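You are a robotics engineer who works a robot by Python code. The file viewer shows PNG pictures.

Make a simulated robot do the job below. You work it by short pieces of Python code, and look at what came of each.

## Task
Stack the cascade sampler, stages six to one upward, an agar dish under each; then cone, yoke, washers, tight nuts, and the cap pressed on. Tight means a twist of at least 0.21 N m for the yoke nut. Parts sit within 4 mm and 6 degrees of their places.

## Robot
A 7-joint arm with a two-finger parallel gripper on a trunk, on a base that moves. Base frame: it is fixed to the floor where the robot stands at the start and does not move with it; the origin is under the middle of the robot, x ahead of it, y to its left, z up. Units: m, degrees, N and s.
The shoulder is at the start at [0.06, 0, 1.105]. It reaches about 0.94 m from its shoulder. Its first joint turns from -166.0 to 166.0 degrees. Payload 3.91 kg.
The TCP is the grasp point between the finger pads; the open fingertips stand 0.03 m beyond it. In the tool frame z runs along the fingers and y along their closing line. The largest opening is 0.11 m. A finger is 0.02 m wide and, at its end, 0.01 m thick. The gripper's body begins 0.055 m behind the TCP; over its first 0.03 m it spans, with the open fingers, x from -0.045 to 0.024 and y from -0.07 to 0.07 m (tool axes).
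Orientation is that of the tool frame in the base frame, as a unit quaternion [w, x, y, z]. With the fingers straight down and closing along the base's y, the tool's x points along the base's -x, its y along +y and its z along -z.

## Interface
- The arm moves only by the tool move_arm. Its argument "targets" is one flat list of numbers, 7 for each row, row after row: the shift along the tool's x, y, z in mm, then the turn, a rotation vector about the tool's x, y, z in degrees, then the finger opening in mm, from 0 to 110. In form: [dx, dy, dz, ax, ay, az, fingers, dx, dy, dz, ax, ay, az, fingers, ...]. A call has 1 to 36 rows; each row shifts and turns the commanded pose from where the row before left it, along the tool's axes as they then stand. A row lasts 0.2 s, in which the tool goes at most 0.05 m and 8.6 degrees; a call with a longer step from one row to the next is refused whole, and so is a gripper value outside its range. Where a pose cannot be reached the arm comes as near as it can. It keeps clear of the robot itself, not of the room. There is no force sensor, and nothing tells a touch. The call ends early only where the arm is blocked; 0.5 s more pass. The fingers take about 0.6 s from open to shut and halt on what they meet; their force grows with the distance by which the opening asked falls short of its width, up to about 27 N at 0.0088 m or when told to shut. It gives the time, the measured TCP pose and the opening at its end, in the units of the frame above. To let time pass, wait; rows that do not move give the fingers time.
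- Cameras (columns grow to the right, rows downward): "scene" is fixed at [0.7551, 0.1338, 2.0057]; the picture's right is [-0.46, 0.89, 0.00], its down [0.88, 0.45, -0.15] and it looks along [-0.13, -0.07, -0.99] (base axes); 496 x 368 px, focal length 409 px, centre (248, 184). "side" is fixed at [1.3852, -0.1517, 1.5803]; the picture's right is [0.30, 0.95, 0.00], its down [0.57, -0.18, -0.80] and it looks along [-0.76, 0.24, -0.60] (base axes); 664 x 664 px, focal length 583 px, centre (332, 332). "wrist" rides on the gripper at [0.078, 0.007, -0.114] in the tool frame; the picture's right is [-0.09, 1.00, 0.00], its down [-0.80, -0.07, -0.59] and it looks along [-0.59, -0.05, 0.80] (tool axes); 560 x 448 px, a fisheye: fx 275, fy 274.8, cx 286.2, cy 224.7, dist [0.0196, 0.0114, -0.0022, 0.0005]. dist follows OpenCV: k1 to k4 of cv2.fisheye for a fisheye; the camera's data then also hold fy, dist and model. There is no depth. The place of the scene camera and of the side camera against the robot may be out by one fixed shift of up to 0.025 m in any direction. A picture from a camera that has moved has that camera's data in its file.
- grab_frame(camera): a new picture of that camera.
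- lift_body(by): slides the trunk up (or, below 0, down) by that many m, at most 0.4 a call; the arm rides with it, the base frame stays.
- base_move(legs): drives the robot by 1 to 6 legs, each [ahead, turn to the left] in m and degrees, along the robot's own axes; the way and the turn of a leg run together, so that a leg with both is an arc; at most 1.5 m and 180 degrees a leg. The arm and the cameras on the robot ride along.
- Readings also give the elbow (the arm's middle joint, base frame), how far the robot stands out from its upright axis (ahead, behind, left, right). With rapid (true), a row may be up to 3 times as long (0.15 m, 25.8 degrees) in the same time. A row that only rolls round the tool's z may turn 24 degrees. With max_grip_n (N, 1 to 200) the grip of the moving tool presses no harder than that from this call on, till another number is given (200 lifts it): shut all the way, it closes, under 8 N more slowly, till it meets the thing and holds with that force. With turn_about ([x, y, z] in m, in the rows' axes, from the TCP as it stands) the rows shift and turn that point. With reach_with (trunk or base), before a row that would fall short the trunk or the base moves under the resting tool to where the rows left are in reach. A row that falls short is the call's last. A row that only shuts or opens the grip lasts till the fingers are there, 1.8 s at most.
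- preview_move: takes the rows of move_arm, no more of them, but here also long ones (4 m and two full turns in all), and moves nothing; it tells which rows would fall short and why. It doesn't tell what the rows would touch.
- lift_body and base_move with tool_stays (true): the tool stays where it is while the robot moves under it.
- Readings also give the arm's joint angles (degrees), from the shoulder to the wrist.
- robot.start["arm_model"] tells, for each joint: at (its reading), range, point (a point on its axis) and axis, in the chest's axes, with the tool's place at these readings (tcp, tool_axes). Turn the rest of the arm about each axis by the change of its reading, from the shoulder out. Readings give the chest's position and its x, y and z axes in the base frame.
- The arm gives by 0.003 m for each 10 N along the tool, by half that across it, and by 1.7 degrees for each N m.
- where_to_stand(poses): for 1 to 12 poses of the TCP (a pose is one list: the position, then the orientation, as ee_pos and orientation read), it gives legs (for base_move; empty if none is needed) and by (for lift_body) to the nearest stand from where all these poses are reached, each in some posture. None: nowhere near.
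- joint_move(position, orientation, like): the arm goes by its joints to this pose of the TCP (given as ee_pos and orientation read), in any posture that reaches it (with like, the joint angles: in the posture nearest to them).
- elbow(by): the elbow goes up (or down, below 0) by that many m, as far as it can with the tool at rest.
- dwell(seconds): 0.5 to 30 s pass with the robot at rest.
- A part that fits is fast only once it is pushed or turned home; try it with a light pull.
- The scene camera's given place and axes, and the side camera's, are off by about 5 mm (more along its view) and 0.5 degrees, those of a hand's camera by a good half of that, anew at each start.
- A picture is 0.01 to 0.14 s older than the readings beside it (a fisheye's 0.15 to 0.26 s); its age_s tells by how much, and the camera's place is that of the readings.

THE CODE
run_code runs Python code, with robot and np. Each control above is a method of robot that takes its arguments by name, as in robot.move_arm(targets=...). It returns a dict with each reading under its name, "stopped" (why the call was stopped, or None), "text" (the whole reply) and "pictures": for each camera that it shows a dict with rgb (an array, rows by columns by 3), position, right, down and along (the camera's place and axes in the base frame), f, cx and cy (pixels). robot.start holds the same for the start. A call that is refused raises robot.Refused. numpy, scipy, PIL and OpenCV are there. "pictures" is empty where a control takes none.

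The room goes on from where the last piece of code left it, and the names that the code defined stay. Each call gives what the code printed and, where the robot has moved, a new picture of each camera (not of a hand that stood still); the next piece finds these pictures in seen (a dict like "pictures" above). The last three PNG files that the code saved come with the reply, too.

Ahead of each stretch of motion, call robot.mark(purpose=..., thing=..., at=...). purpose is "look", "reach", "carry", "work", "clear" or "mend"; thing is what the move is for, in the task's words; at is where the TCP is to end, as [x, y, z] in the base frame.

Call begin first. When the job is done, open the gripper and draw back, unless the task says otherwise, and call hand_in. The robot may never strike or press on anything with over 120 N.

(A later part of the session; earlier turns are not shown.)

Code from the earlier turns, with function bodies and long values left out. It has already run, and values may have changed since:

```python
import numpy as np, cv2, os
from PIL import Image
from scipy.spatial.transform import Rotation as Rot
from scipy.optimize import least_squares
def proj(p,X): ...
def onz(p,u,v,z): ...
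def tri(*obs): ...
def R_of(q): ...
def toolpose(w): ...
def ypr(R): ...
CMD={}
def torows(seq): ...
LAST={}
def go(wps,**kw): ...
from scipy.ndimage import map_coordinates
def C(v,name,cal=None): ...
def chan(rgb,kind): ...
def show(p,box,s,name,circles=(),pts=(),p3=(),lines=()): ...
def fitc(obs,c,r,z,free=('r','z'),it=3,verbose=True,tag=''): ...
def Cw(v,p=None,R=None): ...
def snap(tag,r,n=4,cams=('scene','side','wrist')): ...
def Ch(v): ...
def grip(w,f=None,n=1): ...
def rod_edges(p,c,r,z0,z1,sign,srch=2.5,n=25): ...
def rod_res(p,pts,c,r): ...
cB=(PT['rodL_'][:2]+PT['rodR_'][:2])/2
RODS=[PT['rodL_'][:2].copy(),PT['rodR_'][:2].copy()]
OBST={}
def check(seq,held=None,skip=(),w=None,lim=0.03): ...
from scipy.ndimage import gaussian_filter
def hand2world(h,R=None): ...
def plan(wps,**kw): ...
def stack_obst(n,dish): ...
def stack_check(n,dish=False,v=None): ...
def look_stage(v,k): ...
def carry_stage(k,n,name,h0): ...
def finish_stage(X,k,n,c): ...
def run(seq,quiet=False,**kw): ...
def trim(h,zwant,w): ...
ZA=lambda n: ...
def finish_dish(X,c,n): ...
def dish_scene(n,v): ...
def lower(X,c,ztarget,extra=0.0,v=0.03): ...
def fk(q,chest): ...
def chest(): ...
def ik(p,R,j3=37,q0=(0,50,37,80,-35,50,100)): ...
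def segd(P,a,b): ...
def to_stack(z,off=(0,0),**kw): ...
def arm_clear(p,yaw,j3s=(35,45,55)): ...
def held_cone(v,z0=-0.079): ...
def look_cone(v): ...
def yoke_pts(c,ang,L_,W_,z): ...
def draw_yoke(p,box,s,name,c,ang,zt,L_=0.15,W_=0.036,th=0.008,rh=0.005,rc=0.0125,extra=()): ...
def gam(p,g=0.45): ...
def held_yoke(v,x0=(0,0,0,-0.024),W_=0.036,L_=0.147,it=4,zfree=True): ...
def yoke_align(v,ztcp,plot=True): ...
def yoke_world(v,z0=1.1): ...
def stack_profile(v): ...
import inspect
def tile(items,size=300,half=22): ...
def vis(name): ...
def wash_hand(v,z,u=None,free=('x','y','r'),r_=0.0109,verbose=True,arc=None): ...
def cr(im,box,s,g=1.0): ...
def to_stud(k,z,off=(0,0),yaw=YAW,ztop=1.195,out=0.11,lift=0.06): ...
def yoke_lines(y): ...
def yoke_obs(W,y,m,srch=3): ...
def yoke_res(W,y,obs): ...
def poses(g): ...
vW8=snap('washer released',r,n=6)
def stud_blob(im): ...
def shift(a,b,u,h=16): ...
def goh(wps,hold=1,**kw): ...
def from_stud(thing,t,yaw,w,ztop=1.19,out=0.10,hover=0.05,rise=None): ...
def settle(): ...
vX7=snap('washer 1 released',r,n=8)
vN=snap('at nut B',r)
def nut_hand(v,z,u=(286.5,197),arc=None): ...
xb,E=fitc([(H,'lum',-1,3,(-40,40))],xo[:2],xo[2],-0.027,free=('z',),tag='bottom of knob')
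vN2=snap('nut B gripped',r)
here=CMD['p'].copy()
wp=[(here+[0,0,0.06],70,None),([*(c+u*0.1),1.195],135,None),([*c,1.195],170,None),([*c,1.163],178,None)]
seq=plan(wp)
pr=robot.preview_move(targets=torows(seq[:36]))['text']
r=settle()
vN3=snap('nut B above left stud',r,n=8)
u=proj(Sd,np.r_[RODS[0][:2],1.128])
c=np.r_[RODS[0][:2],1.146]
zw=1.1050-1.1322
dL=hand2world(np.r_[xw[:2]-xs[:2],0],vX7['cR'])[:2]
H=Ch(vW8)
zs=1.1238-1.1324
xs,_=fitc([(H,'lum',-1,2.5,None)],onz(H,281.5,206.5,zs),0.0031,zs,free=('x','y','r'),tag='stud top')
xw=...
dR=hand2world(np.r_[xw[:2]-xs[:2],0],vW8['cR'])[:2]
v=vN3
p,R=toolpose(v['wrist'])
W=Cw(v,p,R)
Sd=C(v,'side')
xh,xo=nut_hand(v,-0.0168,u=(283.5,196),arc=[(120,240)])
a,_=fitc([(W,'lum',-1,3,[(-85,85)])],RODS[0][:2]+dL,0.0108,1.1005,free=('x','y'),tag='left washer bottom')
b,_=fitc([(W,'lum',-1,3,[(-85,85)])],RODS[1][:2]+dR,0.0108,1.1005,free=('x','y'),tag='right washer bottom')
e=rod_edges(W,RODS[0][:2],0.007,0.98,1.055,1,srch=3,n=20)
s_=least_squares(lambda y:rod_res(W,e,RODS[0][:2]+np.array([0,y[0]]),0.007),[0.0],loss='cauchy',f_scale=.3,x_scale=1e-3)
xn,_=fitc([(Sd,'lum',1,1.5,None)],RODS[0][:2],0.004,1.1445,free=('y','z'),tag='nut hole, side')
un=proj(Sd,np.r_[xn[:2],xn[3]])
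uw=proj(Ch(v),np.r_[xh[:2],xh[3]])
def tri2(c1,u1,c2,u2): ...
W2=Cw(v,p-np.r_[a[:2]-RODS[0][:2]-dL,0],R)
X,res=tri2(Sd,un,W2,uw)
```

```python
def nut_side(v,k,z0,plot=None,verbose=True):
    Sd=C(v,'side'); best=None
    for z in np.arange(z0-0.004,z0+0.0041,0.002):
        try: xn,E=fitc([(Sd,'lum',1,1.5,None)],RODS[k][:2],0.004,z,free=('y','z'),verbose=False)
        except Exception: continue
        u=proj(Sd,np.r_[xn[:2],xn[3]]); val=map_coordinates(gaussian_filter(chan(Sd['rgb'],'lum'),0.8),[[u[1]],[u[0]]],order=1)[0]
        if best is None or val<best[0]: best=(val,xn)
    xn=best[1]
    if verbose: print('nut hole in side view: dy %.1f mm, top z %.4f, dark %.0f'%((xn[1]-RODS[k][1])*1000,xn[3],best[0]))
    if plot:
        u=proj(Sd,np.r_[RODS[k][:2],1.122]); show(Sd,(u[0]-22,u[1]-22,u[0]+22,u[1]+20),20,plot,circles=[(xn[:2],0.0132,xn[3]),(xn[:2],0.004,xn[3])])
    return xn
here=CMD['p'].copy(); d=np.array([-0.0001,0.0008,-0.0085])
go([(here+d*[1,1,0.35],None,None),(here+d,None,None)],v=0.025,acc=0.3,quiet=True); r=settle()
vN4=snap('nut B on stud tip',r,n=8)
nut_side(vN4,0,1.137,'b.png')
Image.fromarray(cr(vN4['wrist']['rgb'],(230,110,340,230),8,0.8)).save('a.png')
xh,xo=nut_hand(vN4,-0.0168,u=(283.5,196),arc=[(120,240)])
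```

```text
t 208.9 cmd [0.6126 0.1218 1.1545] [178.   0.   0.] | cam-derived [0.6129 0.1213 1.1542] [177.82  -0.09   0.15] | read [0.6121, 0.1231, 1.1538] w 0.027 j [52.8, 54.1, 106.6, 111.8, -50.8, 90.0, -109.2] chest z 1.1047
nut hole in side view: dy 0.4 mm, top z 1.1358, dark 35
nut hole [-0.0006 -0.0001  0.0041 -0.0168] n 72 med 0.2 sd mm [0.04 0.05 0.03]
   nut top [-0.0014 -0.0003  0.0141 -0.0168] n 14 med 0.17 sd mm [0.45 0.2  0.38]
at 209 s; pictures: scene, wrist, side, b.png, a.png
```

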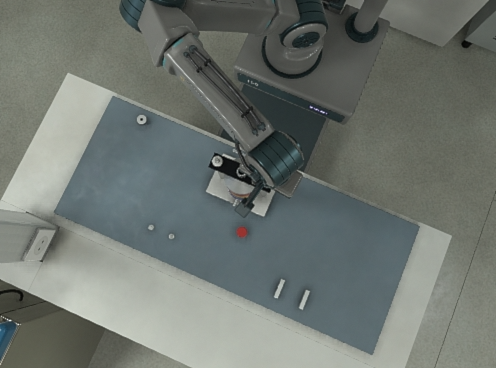

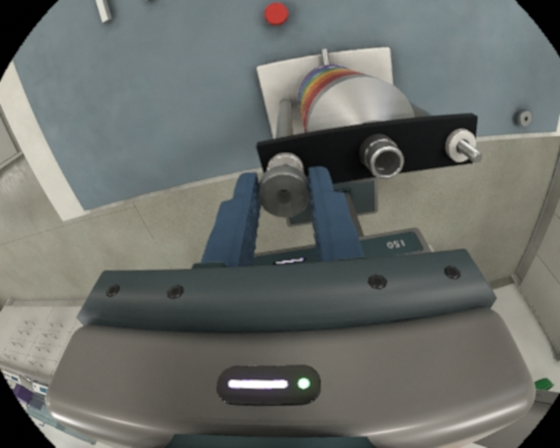

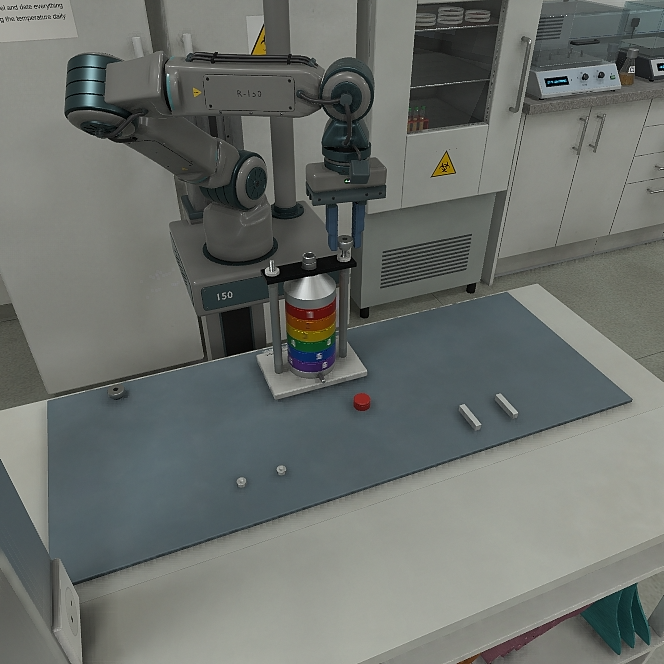

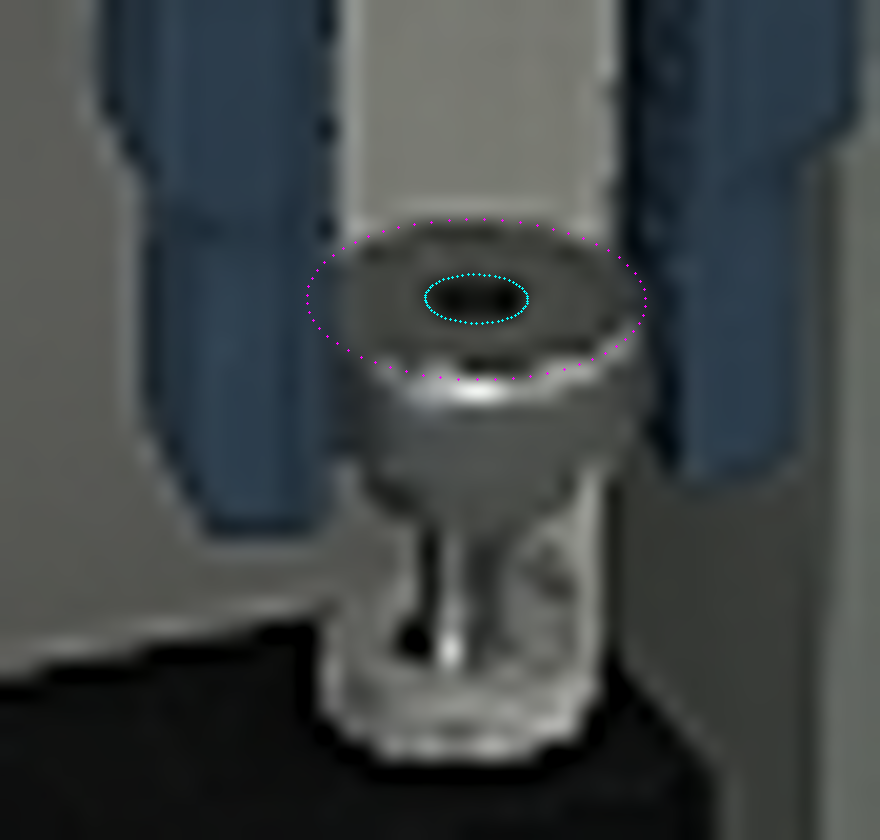

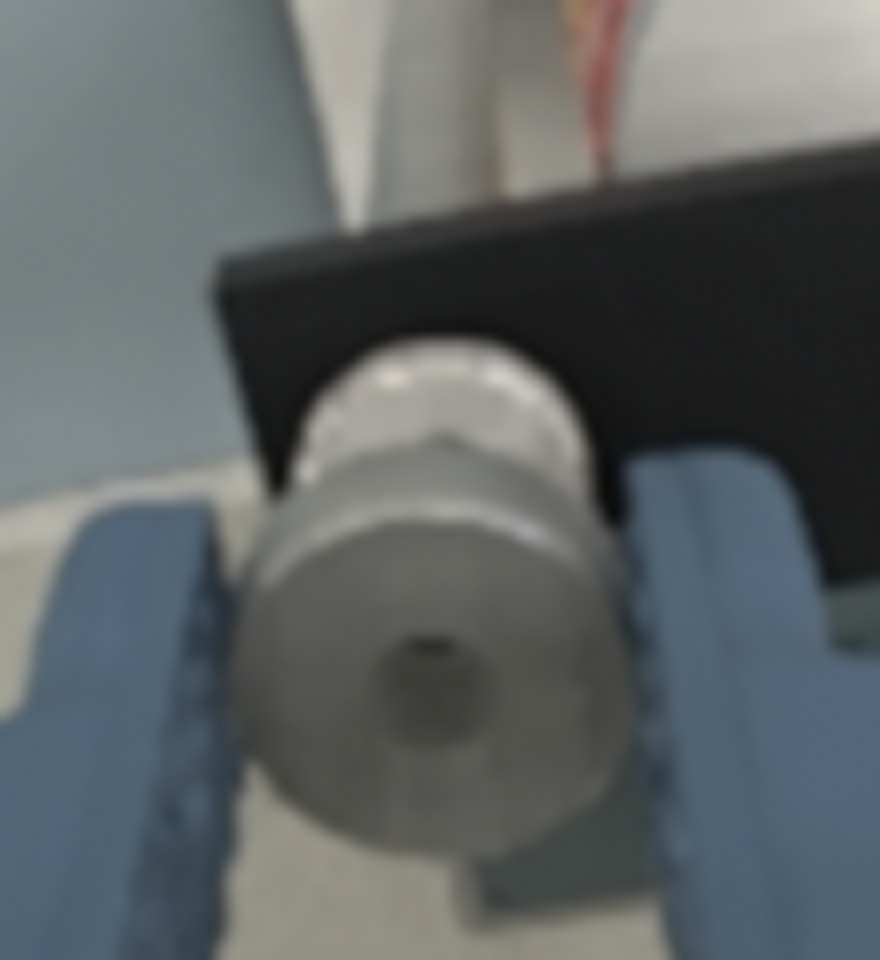

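```python
def state(r=None):
    r=r or LAST['r']; p,R=toolpose(robot.grab_frame(camera='wrist')['pictures']['wrist']); q=np.array(r['ee_pos']); Rq=R_of(r['orientation'])
    e=((p+q)/2-CMD['p'])*1000; a=Rot.from_matrix(R@CMD['R'].T).as_rotvec(degrees=True); b=Rot.from_matrix(Rq@CMD['R'].T).as_rotvec(degrees=True)
    print('t %.1f cmd'%r['time'],CMD['p'],'yaw %.1f'%ypr(CMD['R'])[0],'err mm',e.round(1),'(cam z %.1f)'%((p-CMD['p'])[2]*1000),'rot err',a.round(2),b.round(2),'w %.1f'%(r['width']*1000),'j',r['joint angles'])
    return e,a
for dz in (0.0055,0.005,0.004):
    here=CMD['p'].copy(); r=go([(here+[0,-0.0001,-dz],None,None)],v=0.025,acc=0.2,quiet=True)
    e,a=state(r)
    if r['stopped'] or e[2]>2.3: break
r=settle(); vN5=snap('nut B lowered',r,n=8)
nut_side(vN5,0,CMD['p'][2]+e[2]/1000-0.0184,'b.png')
Image.fromarray(cr(vN5['wrist']['rgb'],(230,110,340,230),8,0.8)).save('a.png')
```

```text
t 209.9 cmd [0.6126 0.1217 1.149 ] yaw 178.0 err mm [-0.2  1.3  0.2] (cam z 0.2) rot err [-0.17  0.09 -0.1 ] [-0.23  0.12 -0.29] w 27.0 j [52.8, 54.3, 106.2, 112.4, -51.2, 89.5, -109.0]
t 210.7 cmd [0.6126 0.1216 1.144 ] yaw 178.0 err mm [-0.1  0.7  0.7] (cam z -0.2) rot err [-0.02  0.23 -0.06] [-0.11  0.23 -0.29] w 27.0 j [52.9, 54.6, 105.9, 113.0, -51.5, 88.9, -108.9]
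t 211.3 cmd [0.6126 0.1215 1.14  ] yaw 178.0 err mm [-0.1  0.7  4.7] (cam z 3.8) rot err [ 0.03  0.14 -0.05] [ 0.    0.11 -0.29] w 26.9 j [52.9, 54.6, 105.8, 113.0, -51.6, 88.8, -108.9]
t 211.8 cmd [0.6126 0.1215 1.14  ] [178.   0.   0.] | cam-derived [0.6121 0.1207 1.1438] [177.88  -0.07  -0.02] | read [0.613, 0.1232, 1.1456] w 0.0269 j [52.9, 54.6, 105.8, 113.0, -51.6, 88.8, -108.9] chest z 1.1048
nut hole in side view: dy 0.1 mm, top z 1.1265, dark 42
at 212 s; pictures: scene, wrist, side, b.png, a.png
```

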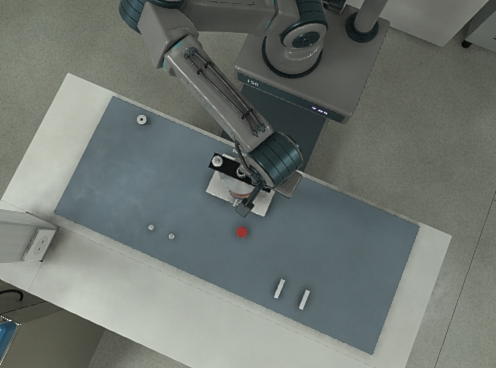

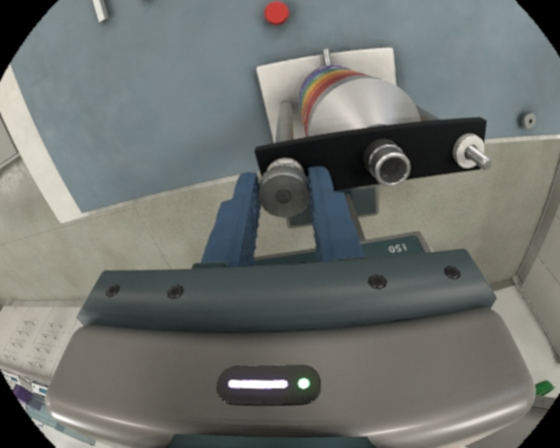

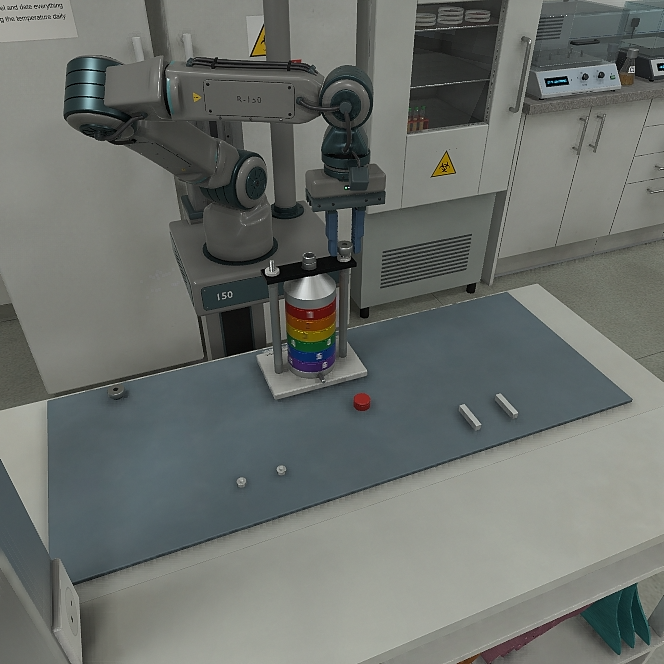

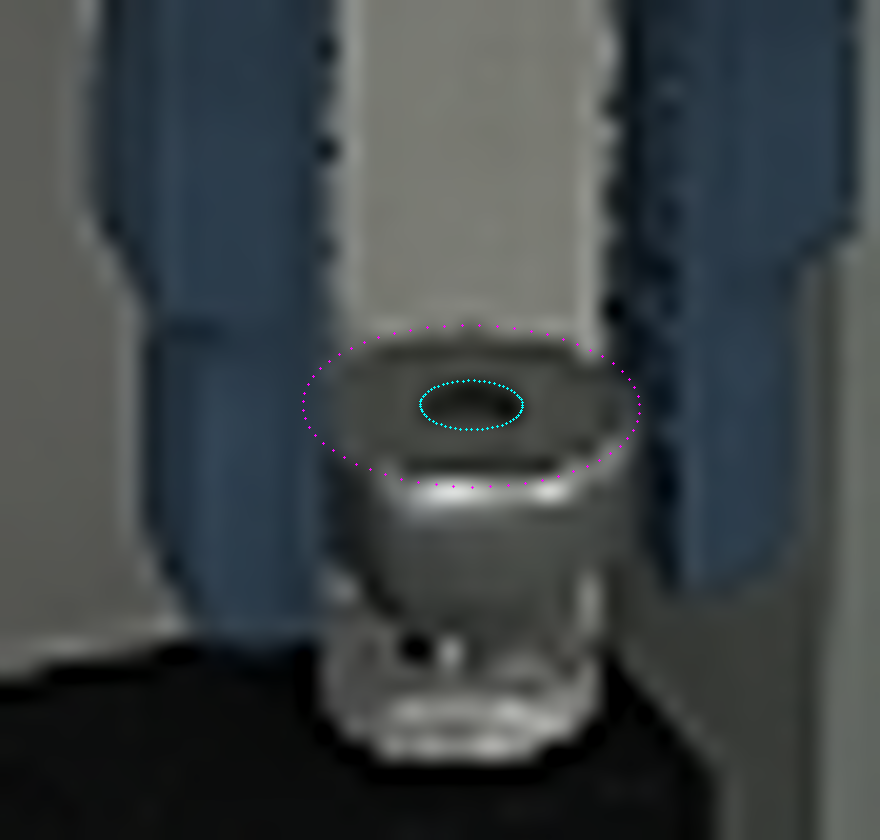

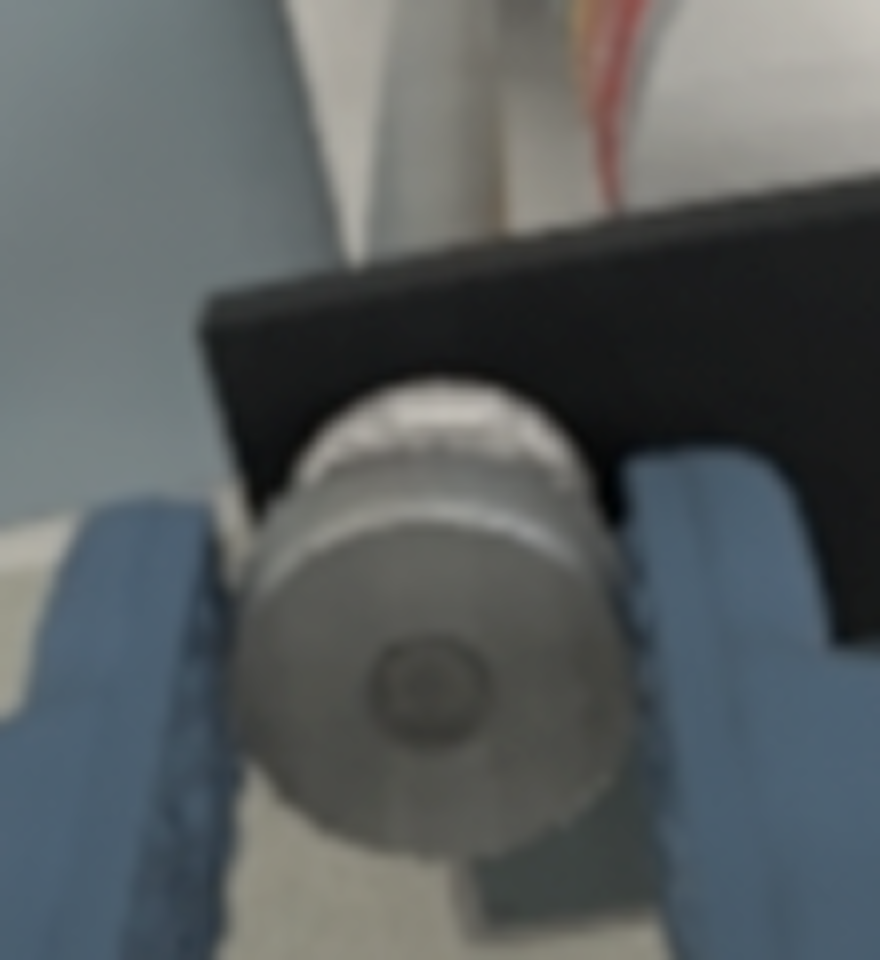

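```python
def turn_seq(deg,top=18.,dz=0.0,dxy=(0,0),w=None):
    """deg>0: clockwise seen from above"""
    n=int(np.ceil(abs(deg)/top))+1; s=np.ones(n); 
    if n>2: s[0]=s[-1]=0.5
    s=np.cumsum(s)/s.sum(); p0,R0_=CMD['p'].copy(),CMD['R'].copy()
    return [(p0+k*np.r_[dxy,dz],R0_@Rot.from_euler('z',k*deg,degrees=True).as_matrix(),CMD['w'] if w is None else w) for k in s]
def base_shift(v,ref):
    a,b=ref['side']['rgb'],v['side']['rgb']
    return {n:shift(a,b,u,h) for n,(u,h) in dict(plateFR=((277,393),8),plateFL=((362,372),8),stack=((311,345),22),rodR=((277,330),8),neck=((309,261),9)).items()}
robot.mark(purpose='work',thing='nut',at=list(map(float,CMD['p'])))
seq=turn_seq(120); print(np.round(torows(seq),3).reshape(-1,7)[:2])
r=run(seq,quiet=True); state(r)
vN6=snap('nut B turned 120',r,n=6)
print(base_shift(vN6,vN5))
u=proj(Sd,np.r_[RODS[0][:2],1.122]); show(C(vN6,'side'),(u[0]-22,u[1]-22,u[0]+22,u[1]+20),20,'b.png')
Image.fromarray(cr(vN6['wrist']['rgb'],(230,130,340,230),8,0.8)).save('a.png')
```

```text
[[ 0.     0.     0.     0.     0.     8.571  0.   ]
 [ 0.     0.     0.     0.     0.    17.143  0.   ]]
t 213.8 cmd [0.6126 0.1215 1.14  ] yaw 58.0 err mm [0.  1.1 2.9] (cam z 3.4) rot err [0.04 0.2  0.32] [0.09 0.31 0.31] w 26.6 j [57.7, 25.2, 86.8, 112.9, -26.9, 68.2, -14.7]
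{'plateFR': array([0.01, 0.04], dtype=float32), 'plateFL': array([ 0.01, -0.1 ], dtype=float32), 'stack': array([-0.01,  0.  ], dtype=float32), 'rodR': array([-0.02,  0.17], dtype=float32), 'neck': array([0.  , 0.03], dtype=float32)}
at 214 s; pictures: scene, wrist, side, b.png, a.png
```

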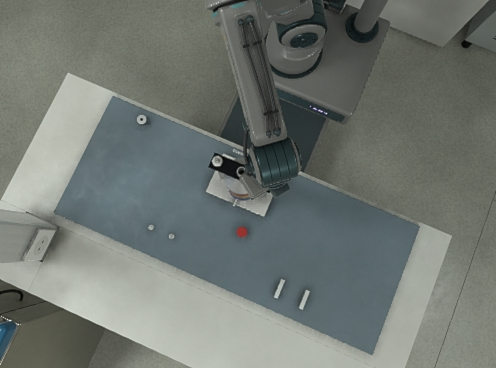

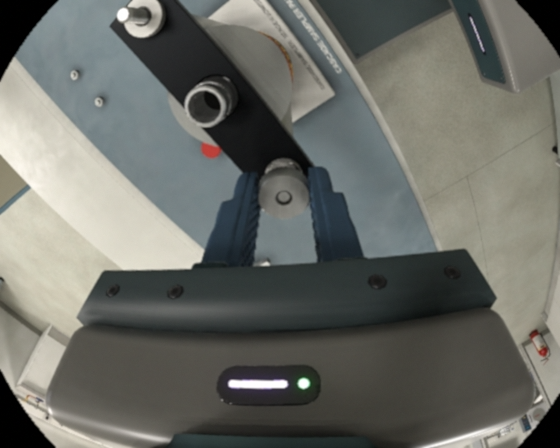

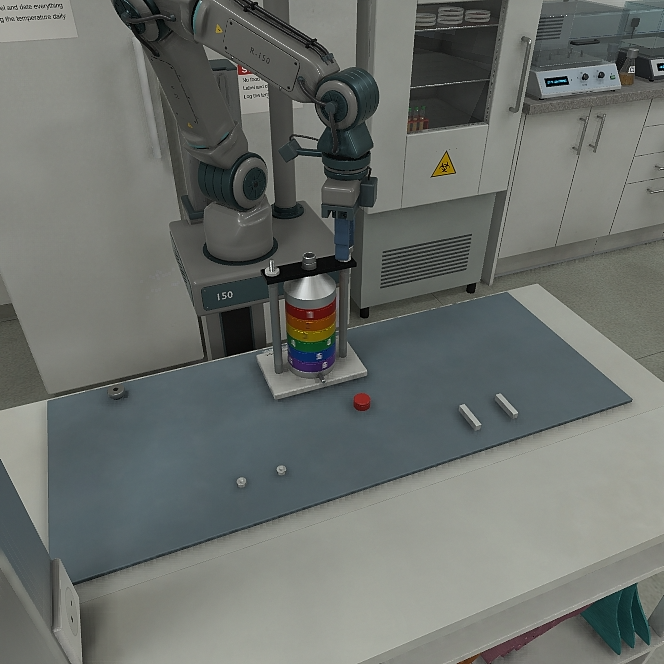

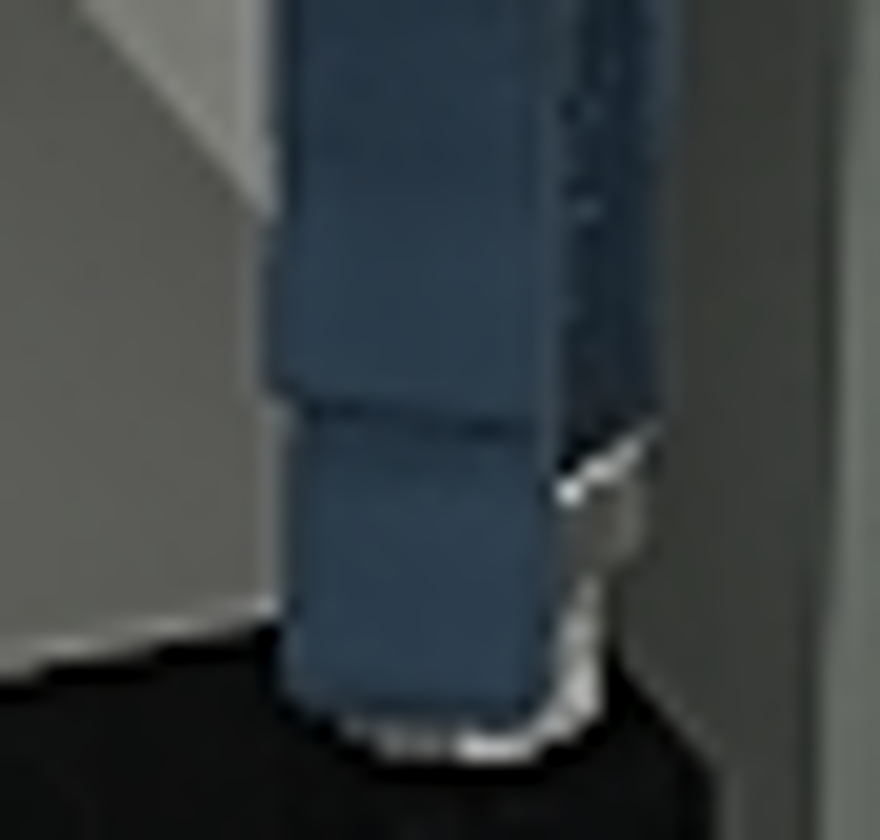

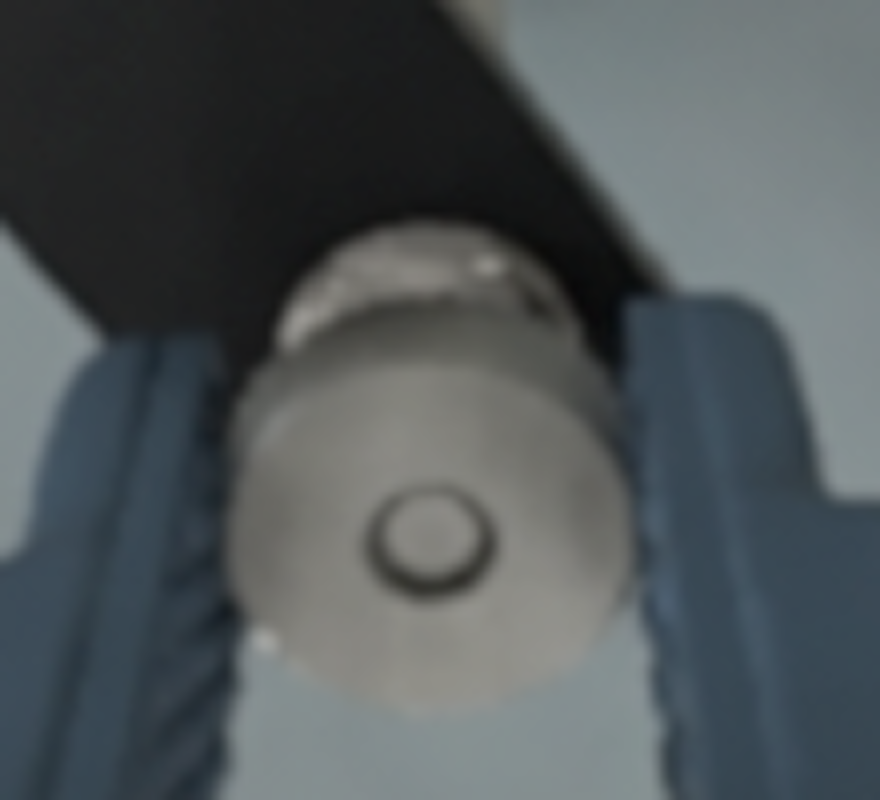

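```python
for d_ in (170,200,230): print(d_,robot.preview_move(targets=torows(turn_seq(d_)))['text'][:200])
r=run(turn_seq(170,dz=-0.0015),quiet=True); state(r)
r=settle()
vN7=snap('nut B turned 290',r,n=6)
print(base_shift(vN7,vN5))
u=proj(Sd,np.r_[RODS[0][:2],1.122]); show(C(vN7,'side'),(u[0]-22,u[1]-22,u[0]+22,u[1]+20),20,'b.png')
Image.fromarray(cr(vN7['wrist']['rgb'],(230,130,340,230),8,0.8)).save('a.png')
```

```text
170 every row is in reach
200 every row is in reach
230 every row is in reach
t 216.4 cmd [0.6126 0.1215 1.1385] yaw -112.0 err mm [-1.1  0.2  3.4] (cam z 3.8) rot err [-0.08  0.38  0.05] [-0.13  0.19 -0.02] w 26.5 j [32.5, 7.7, 48.4, 113.2, -6.4, 62.2, 134.9]
t 216.9 cmd [0.6126 0.1215 1.1385] [-112.    0.    0.] | cam-derived [0.6117 0.1207 1.1423] [-111.89   -0.16   -0.29] | read [0.6114, 0.1225, 1.1415] w 0.0267 j [32.5, 7.6, 48.4, 113.2, -6.4, 62.1, 134.7] chest z 1.1052
{'plateFR': array([0.03, 0.02], dtype=float32), 'plateFL': array([-0.02, -0.12], dtype=float32), 'stack': array([-0.01,  0.01], dtype=float32), 'rodR': array([-0.02,  0.07], dtype=float32), 'neck': array([0.01, 0.02], dtype=float32)}
at 217 s; pictures: scene, wrist, side, b.png, a.png
```

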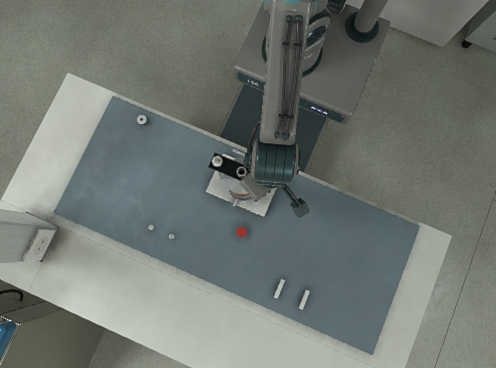

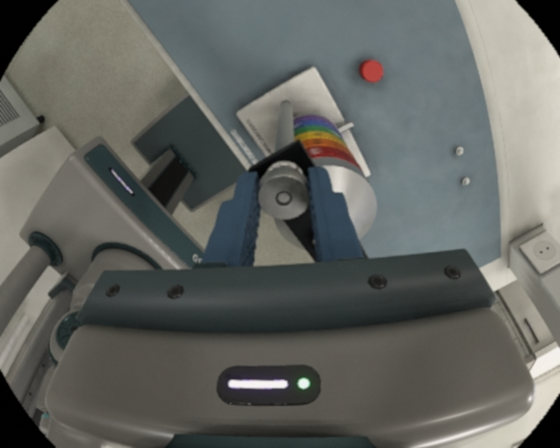

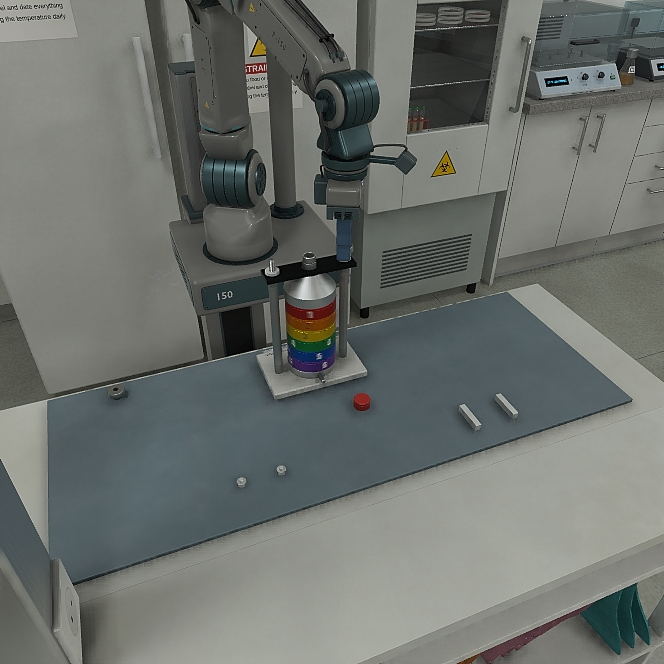

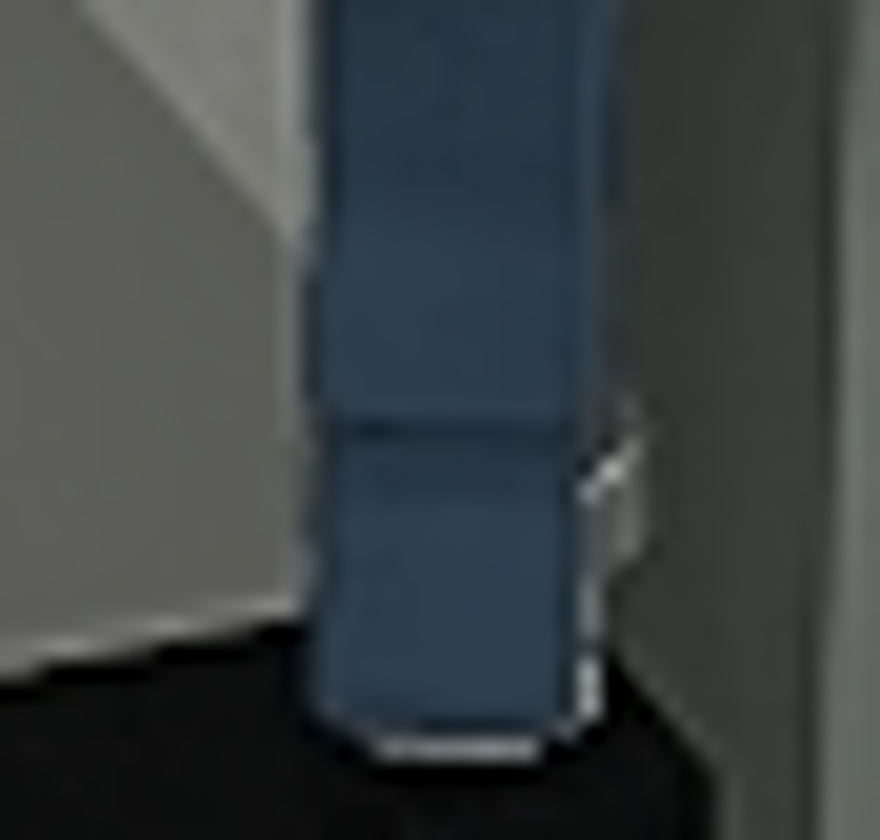

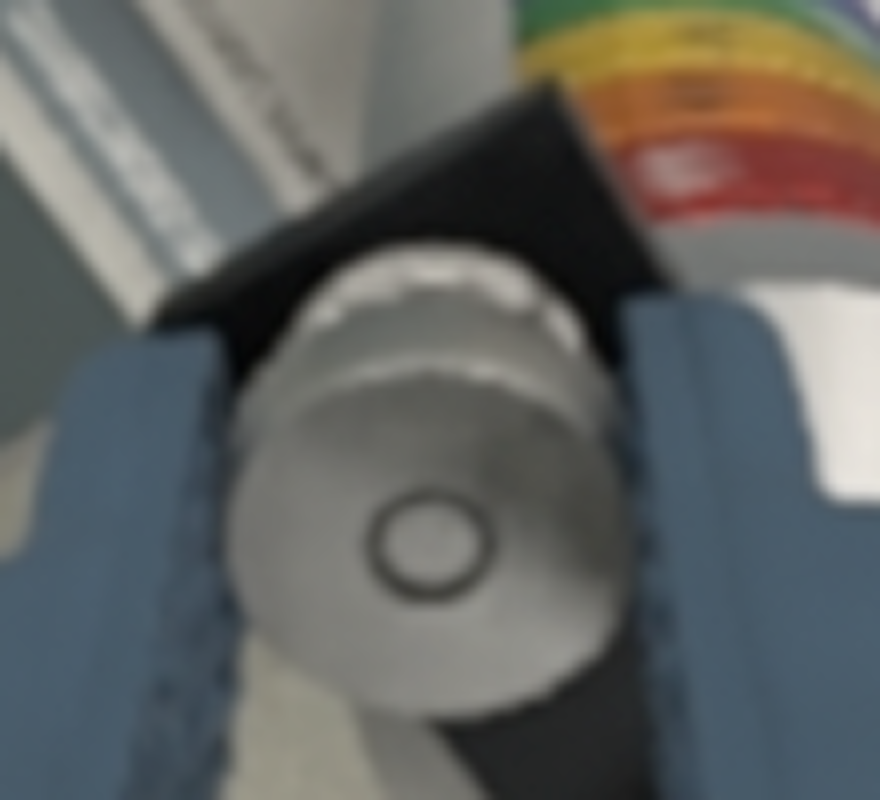

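```python
seq=[(CMD['p'].copy(),CMD['R'].copy(),38.0)]
r=run(seq,quiet=True); state(r)
r=run(turn_seq(-272,top=23.5),quiet=True); state(r)
r=settle()
vN8=snap('nut B free, hand back',r,n=10)
Sd=C(vN8,'side'); u=proj(Sd,np.r_[RODS[0][:2],1.116]); c=RODS[0][:2]
show(Sd,(u[0]-20,u[1]-18,u[0]+20,u[1]+18),26,'b.png',circles=[(c,0.0132,1.124),(c,0.0135,1.114),(c,0.008,1.108),(c,0.0108,1.1053)])
Image.fromarray(cr(vN8['wrist']['rgb'],(240,150,330,230),11,0.8)).save('a.png')
```

```text
t 217.5 cmd [0.6126 0.1215 1.1385] yaw -112.0 err mm [ 0.7 -0.5  0.3] (cam z -0.5) rot err [-0.01  0.29  0.05] [-0.06  0.1  -0.02] w 38.2 j [32.5, 7.8, 48.3, 113.5, -6.5, 61.6, 134.8]
t 220.6 cmd [0.6126 0.1215 1.1385] yaw 160.0 err mm [-0.2 -0.5 -0.2] (cam z -0.1) rot err [0.05 0.04 0.22] [0.02 0.11 0.19] w 38.2 j [54.4, 50.5, 102.9, 113.7, -49.1, 84.4, -94.1]
t 221.1 cmd [0.6126 0.1215 1.1385] [160.   0.   0.] | cam-derived [0.6115 0.1202 1.1383] [160.07  -0.14  -0.01] | read [0.6125, 0.1217, 1.1383] w 0.0382 j [54.4, 50.5, 102.8, 113.7, -49.1, 84.4, -93.9] chest z 1.1049
at 221 s; pictures: scene, wrist, side, b.png, a.png
```

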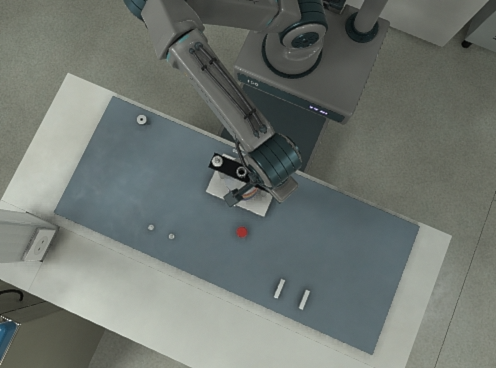

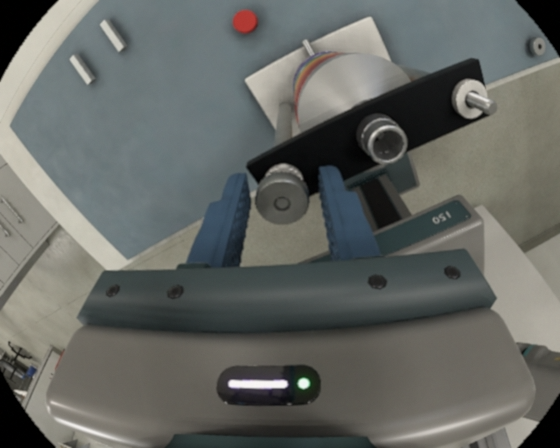

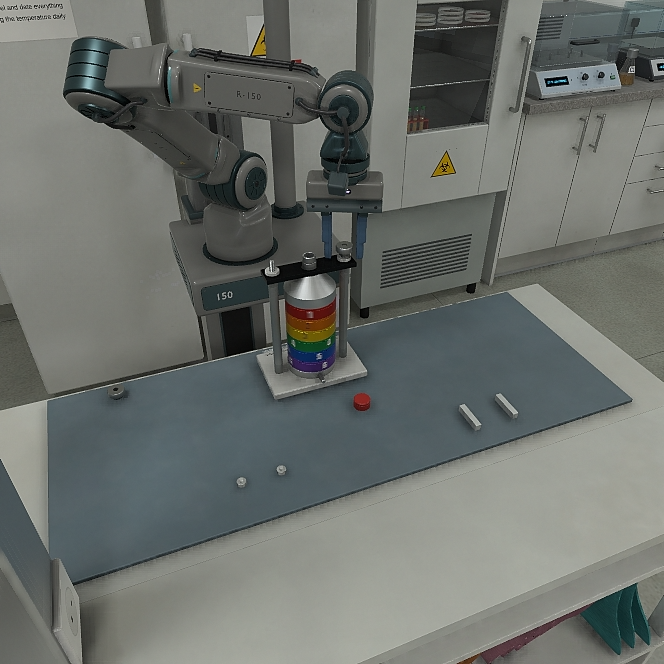

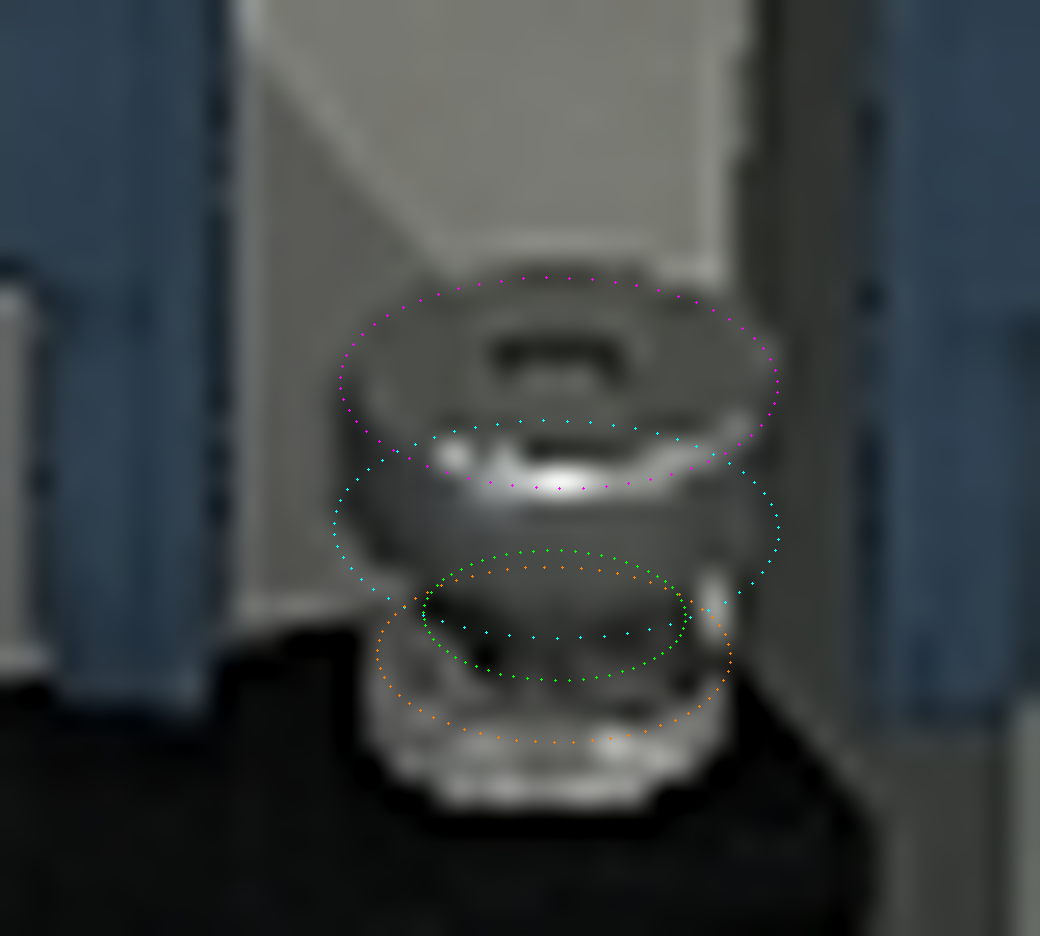

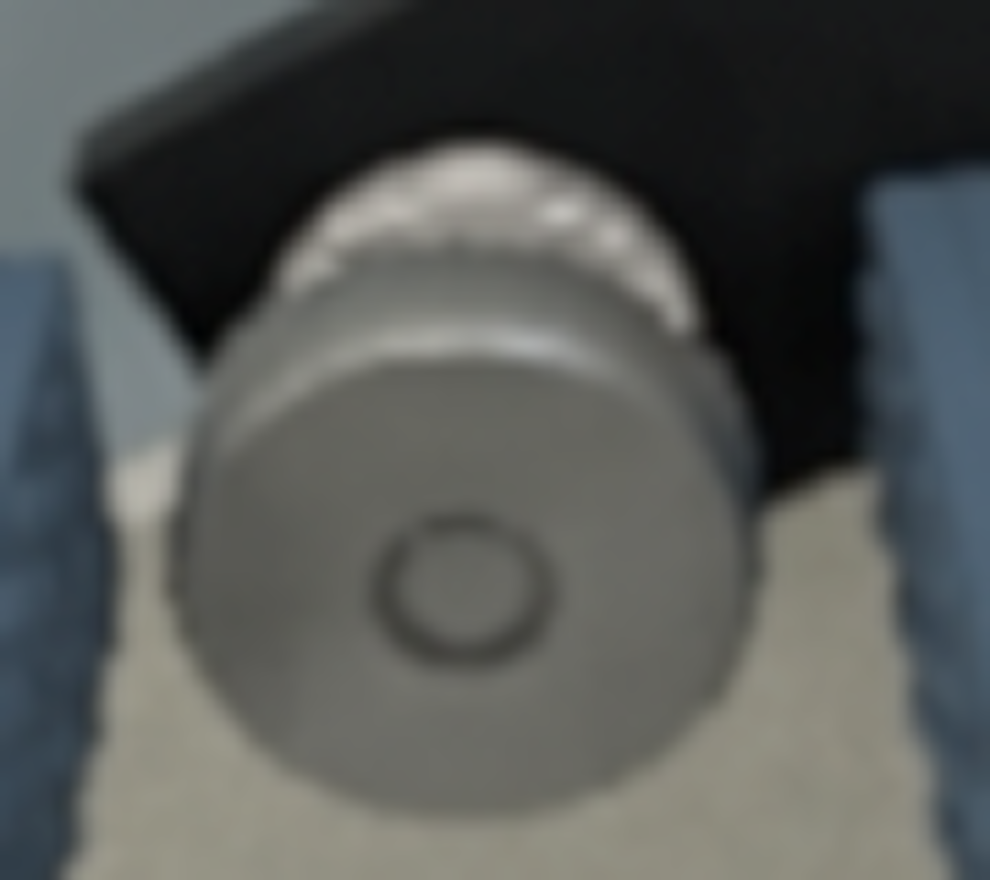

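```python
H=Ch(vN8)
xh,_=fitc([(H,'lum',1,1.5,None)],onz(H,282.2,203.6,-0.0136),0.0042,-0.0136,free=('x','y','r'),tag='hole')
d=hand2world([xh[0]+0.0003,xh[1]+0.0003,0],CMD['R']); print(d*1000)
d=np.clip(d*0.6,-0.001,0.001)
r=run([(CMD['p']+d,CMD['R'].copy(),0.0)],quiet=True,max_grip_n=27); state(r)
print(robot.preview_move(targets=torows(turn_seq(290)))['text'][:200])
LOG=[]
for k in range(2):
    r=run(turn_seq(145,top=21,dz=-0.0009),quiet=True); e,a=state(r); LOG.append((e,a))
    if r['stopped']: break
r=settle()
vN9=snap('nut B turned 580',r,n=6)
print(base_shift(vN9,vN5))
u=proj(Sd,np.r_[RODS[0][:2],1.122]); show(C(vN9,'side'),(u[0]-22,u[1]-22,u[0]+22,u[1]+20),20,'b.png')
Image.fromarray(cr(vN9['wrist']['rgb'],(240,150,330,230),11,0.8)).save('a.png')
```

```text
hole [ 0.0017 -0.0013  0.0044 -0.0136] n 72 med 0.1 sd mm [0.03 0.03 0.02]
[-1.5163  1.5742  0.    ]
t 221.8 cmd [0.6117 0.1224 1.1385] yaw 160.0 err mm [0.4 0.  1.1] (cam z 1.3) rot err [ 0.11 -0.09 -0.04] [ 0.    0.   -0.04] w 26.2 j [54.4, 50.4, 103.0, 113.7, -49.0, 84.3, -93.8]
every row is in reach
t 223.8 cmd [0.6117 0.1224 1.1376] yaw 15.0 err mm [0.4 0.3 0.8] (cam z 0.2) rot err [ 0.06 -0.07 -0.24] [ 0.13 -0.1  -0.41] w 26.2 j [53.3, 15.1, 75.0, 113.8, -16.3, 63.0, 18.3]
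t 225.8 cmd [0.6117 0.1224 1.1367] yaw -130.0 err mm [0.5 0.2 1.2] (cam z 0.4) rot err [ 0.06 -0.02 -0.1 ] [ 0.05 -0.1  -0.2 ] w 26.2 j [31.4, 7.6, 47.2, 113.8, -6.2, 61.1, 152.9]
t 226.3 cmd [0.6117 0.1224 1.1367] [-130.    0.    0.] | cam-derived [0.6123 0.122  1.1371] [-130.11    0.06   -0.02] | read [0.6122, 0.1232, 1.1386] w 0.0262 j [31.4, 7.6, 47.2, 113.8, -6.2, 61.1, 152.9] chest z 1.106
{'plateFR': array([ 0.03, -0.  ], dtype=float32), 'plateFL': array([-0.03, -0.05], dtype=float32), 'stack': array([ 0.01, -0.01], dtype=float32), 'rodR': array([-0.01, -0.03], dtype=float32), 'neck': array([-0.05,  0.02], dtype=float32)}
at 226 s; pictures: scene, wrist, side, b.png, a.png
```

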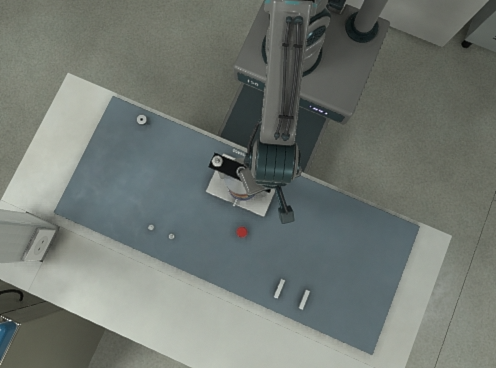

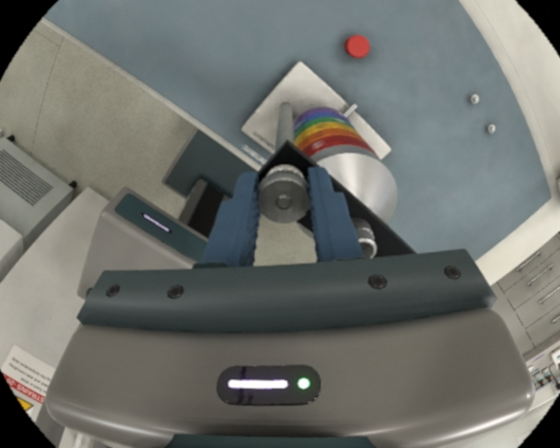

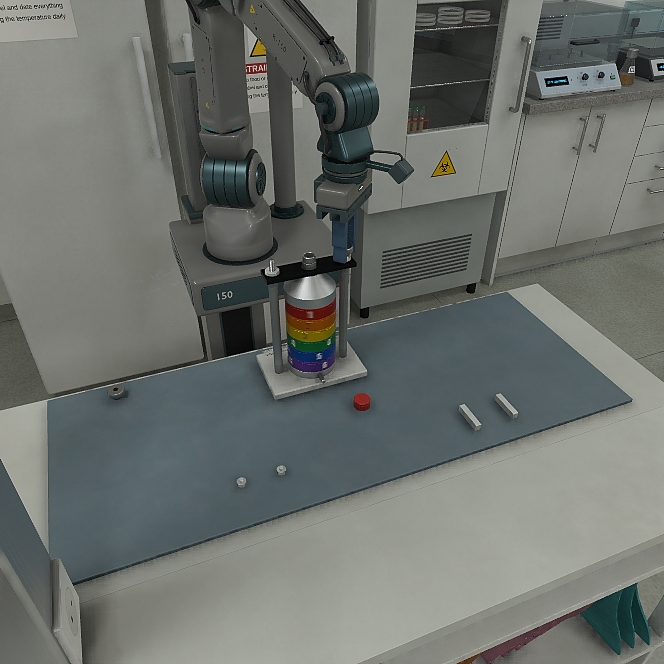

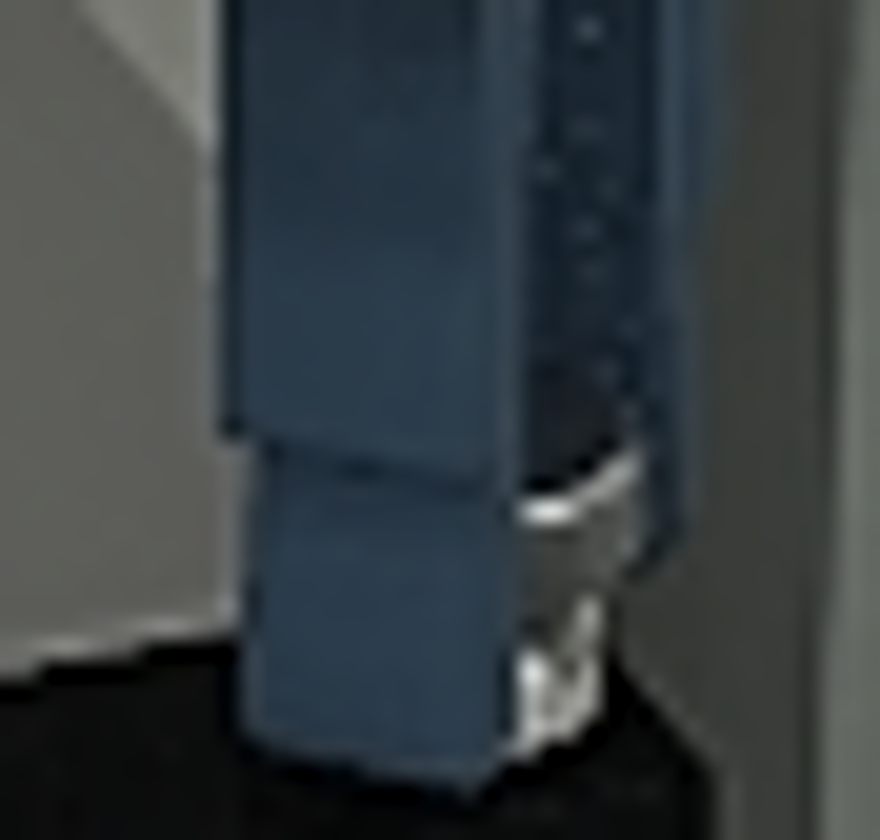

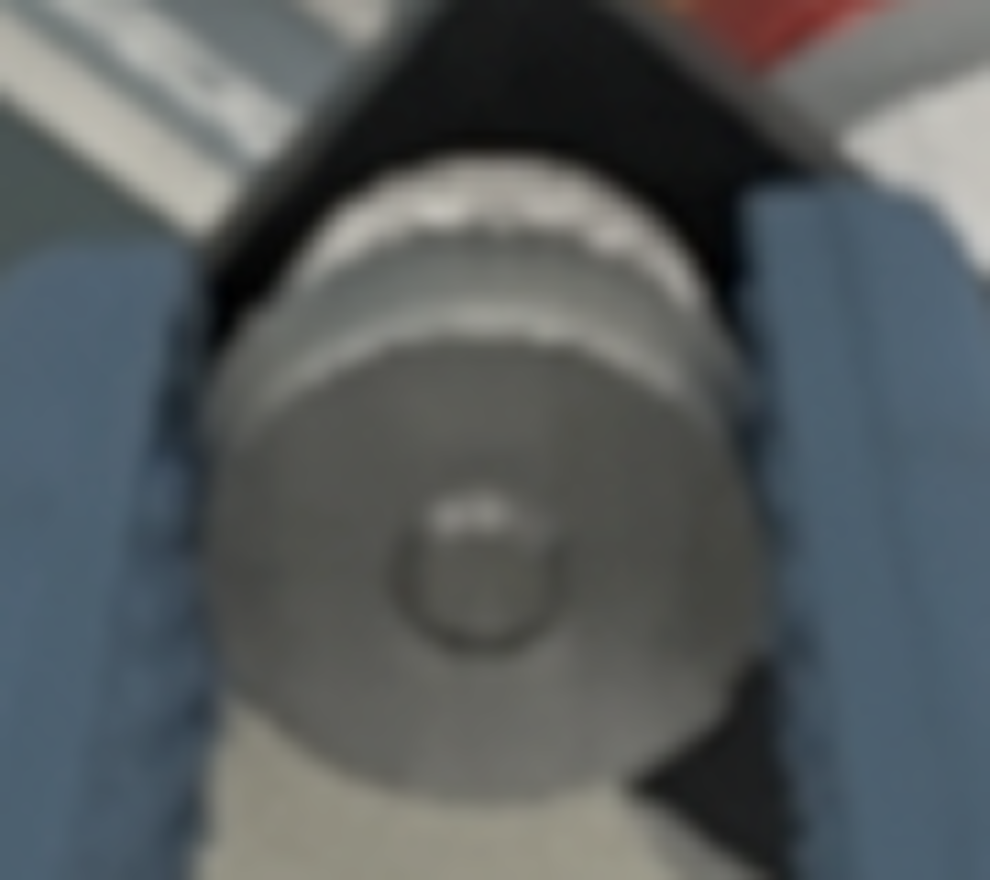

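```python
def turn_back(deg):
    r=run([(CMD['p'].copy(),CMD['R'].copy(),38.0)],quiet=True)
    r=run(turn_seq(-deg,top=23.5),quiet=True); state(r); return r
r=turn_back(290)
vN10=snap('nut B free, hand back 2',r,n=10)
Sd=C(vN10,'side'); u=proj(Sd,np.r_[RODS[0][:2],1.116]).astype(int); c=RODS[0][:2]
Image.fromarray(np.hstack([cr(v_['side']['rgb'],(u[0]-14,u[1]-14,u[0]+14,u[1]+16),24,0.7) for v_ in (vN8,vN10)])).save('b.png')
Image.fromarray(cr(vN10['wrist']['rgb'],(240,150,330,230),9,0.8)).save('a.png')
def nut_drop(a,b,k=0):
    Sd=C(b,'side'); u=proj(Sd,np.r_[RODS[k][:2],1.124]); x0,y0=int(round(u[0])),int(round(u[1]))
    out=[]
    for im in (a['side']['rgb'],b['side']['rgb']):
        prof=chan(im,'lum')[y0-8:y0+20,x0-2:x0+3].mean(1); out.append(prof)
    return np.array(out)
print(nut_drop(vN8,vN10).round(0).T.tolist())
```

```text
t 230.1 cmd [0.6117 0.1224 1.1367] yaw 160.0 err mm [-0.  -0.5 -0.4] (cam z -0.4) rot err [ 0.08 -0.12  0.32] [ 0.11 -0.02  0.3 ] w 38.5 j [54.7, 49.4, 102.2, 114.1, -48.4, 83.1, -94.7]
[[120.0, 120.0], [120.0, 119.0], [120.0, 118.0], [130.0, 120.0], [73.0, 114.0], [79.0, 74.0], [79.0, 87.0], [35.0, 53.0], [74.0, 69.0], [81.0, 133.0], [76.0, 72.0], [76.0, 65.0], [195.0, 161.0], [92.0, 133.0], [79.0, 84.0], [74.0, 74.0], [72.0, 72.0], [56.0, 66.0], [41.0, 44.0], [49.0, 41.0], [61.0, 57.0], [72.0, 70.0], [125.0, 118.0], [108.0, 100.0], [137.0, 128.0], [4.0, 3.0], [9.0, 9.0], [15.0, 14.0]]
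at 230 s; pictures: scene, wrist, side, b.png, a.png
```

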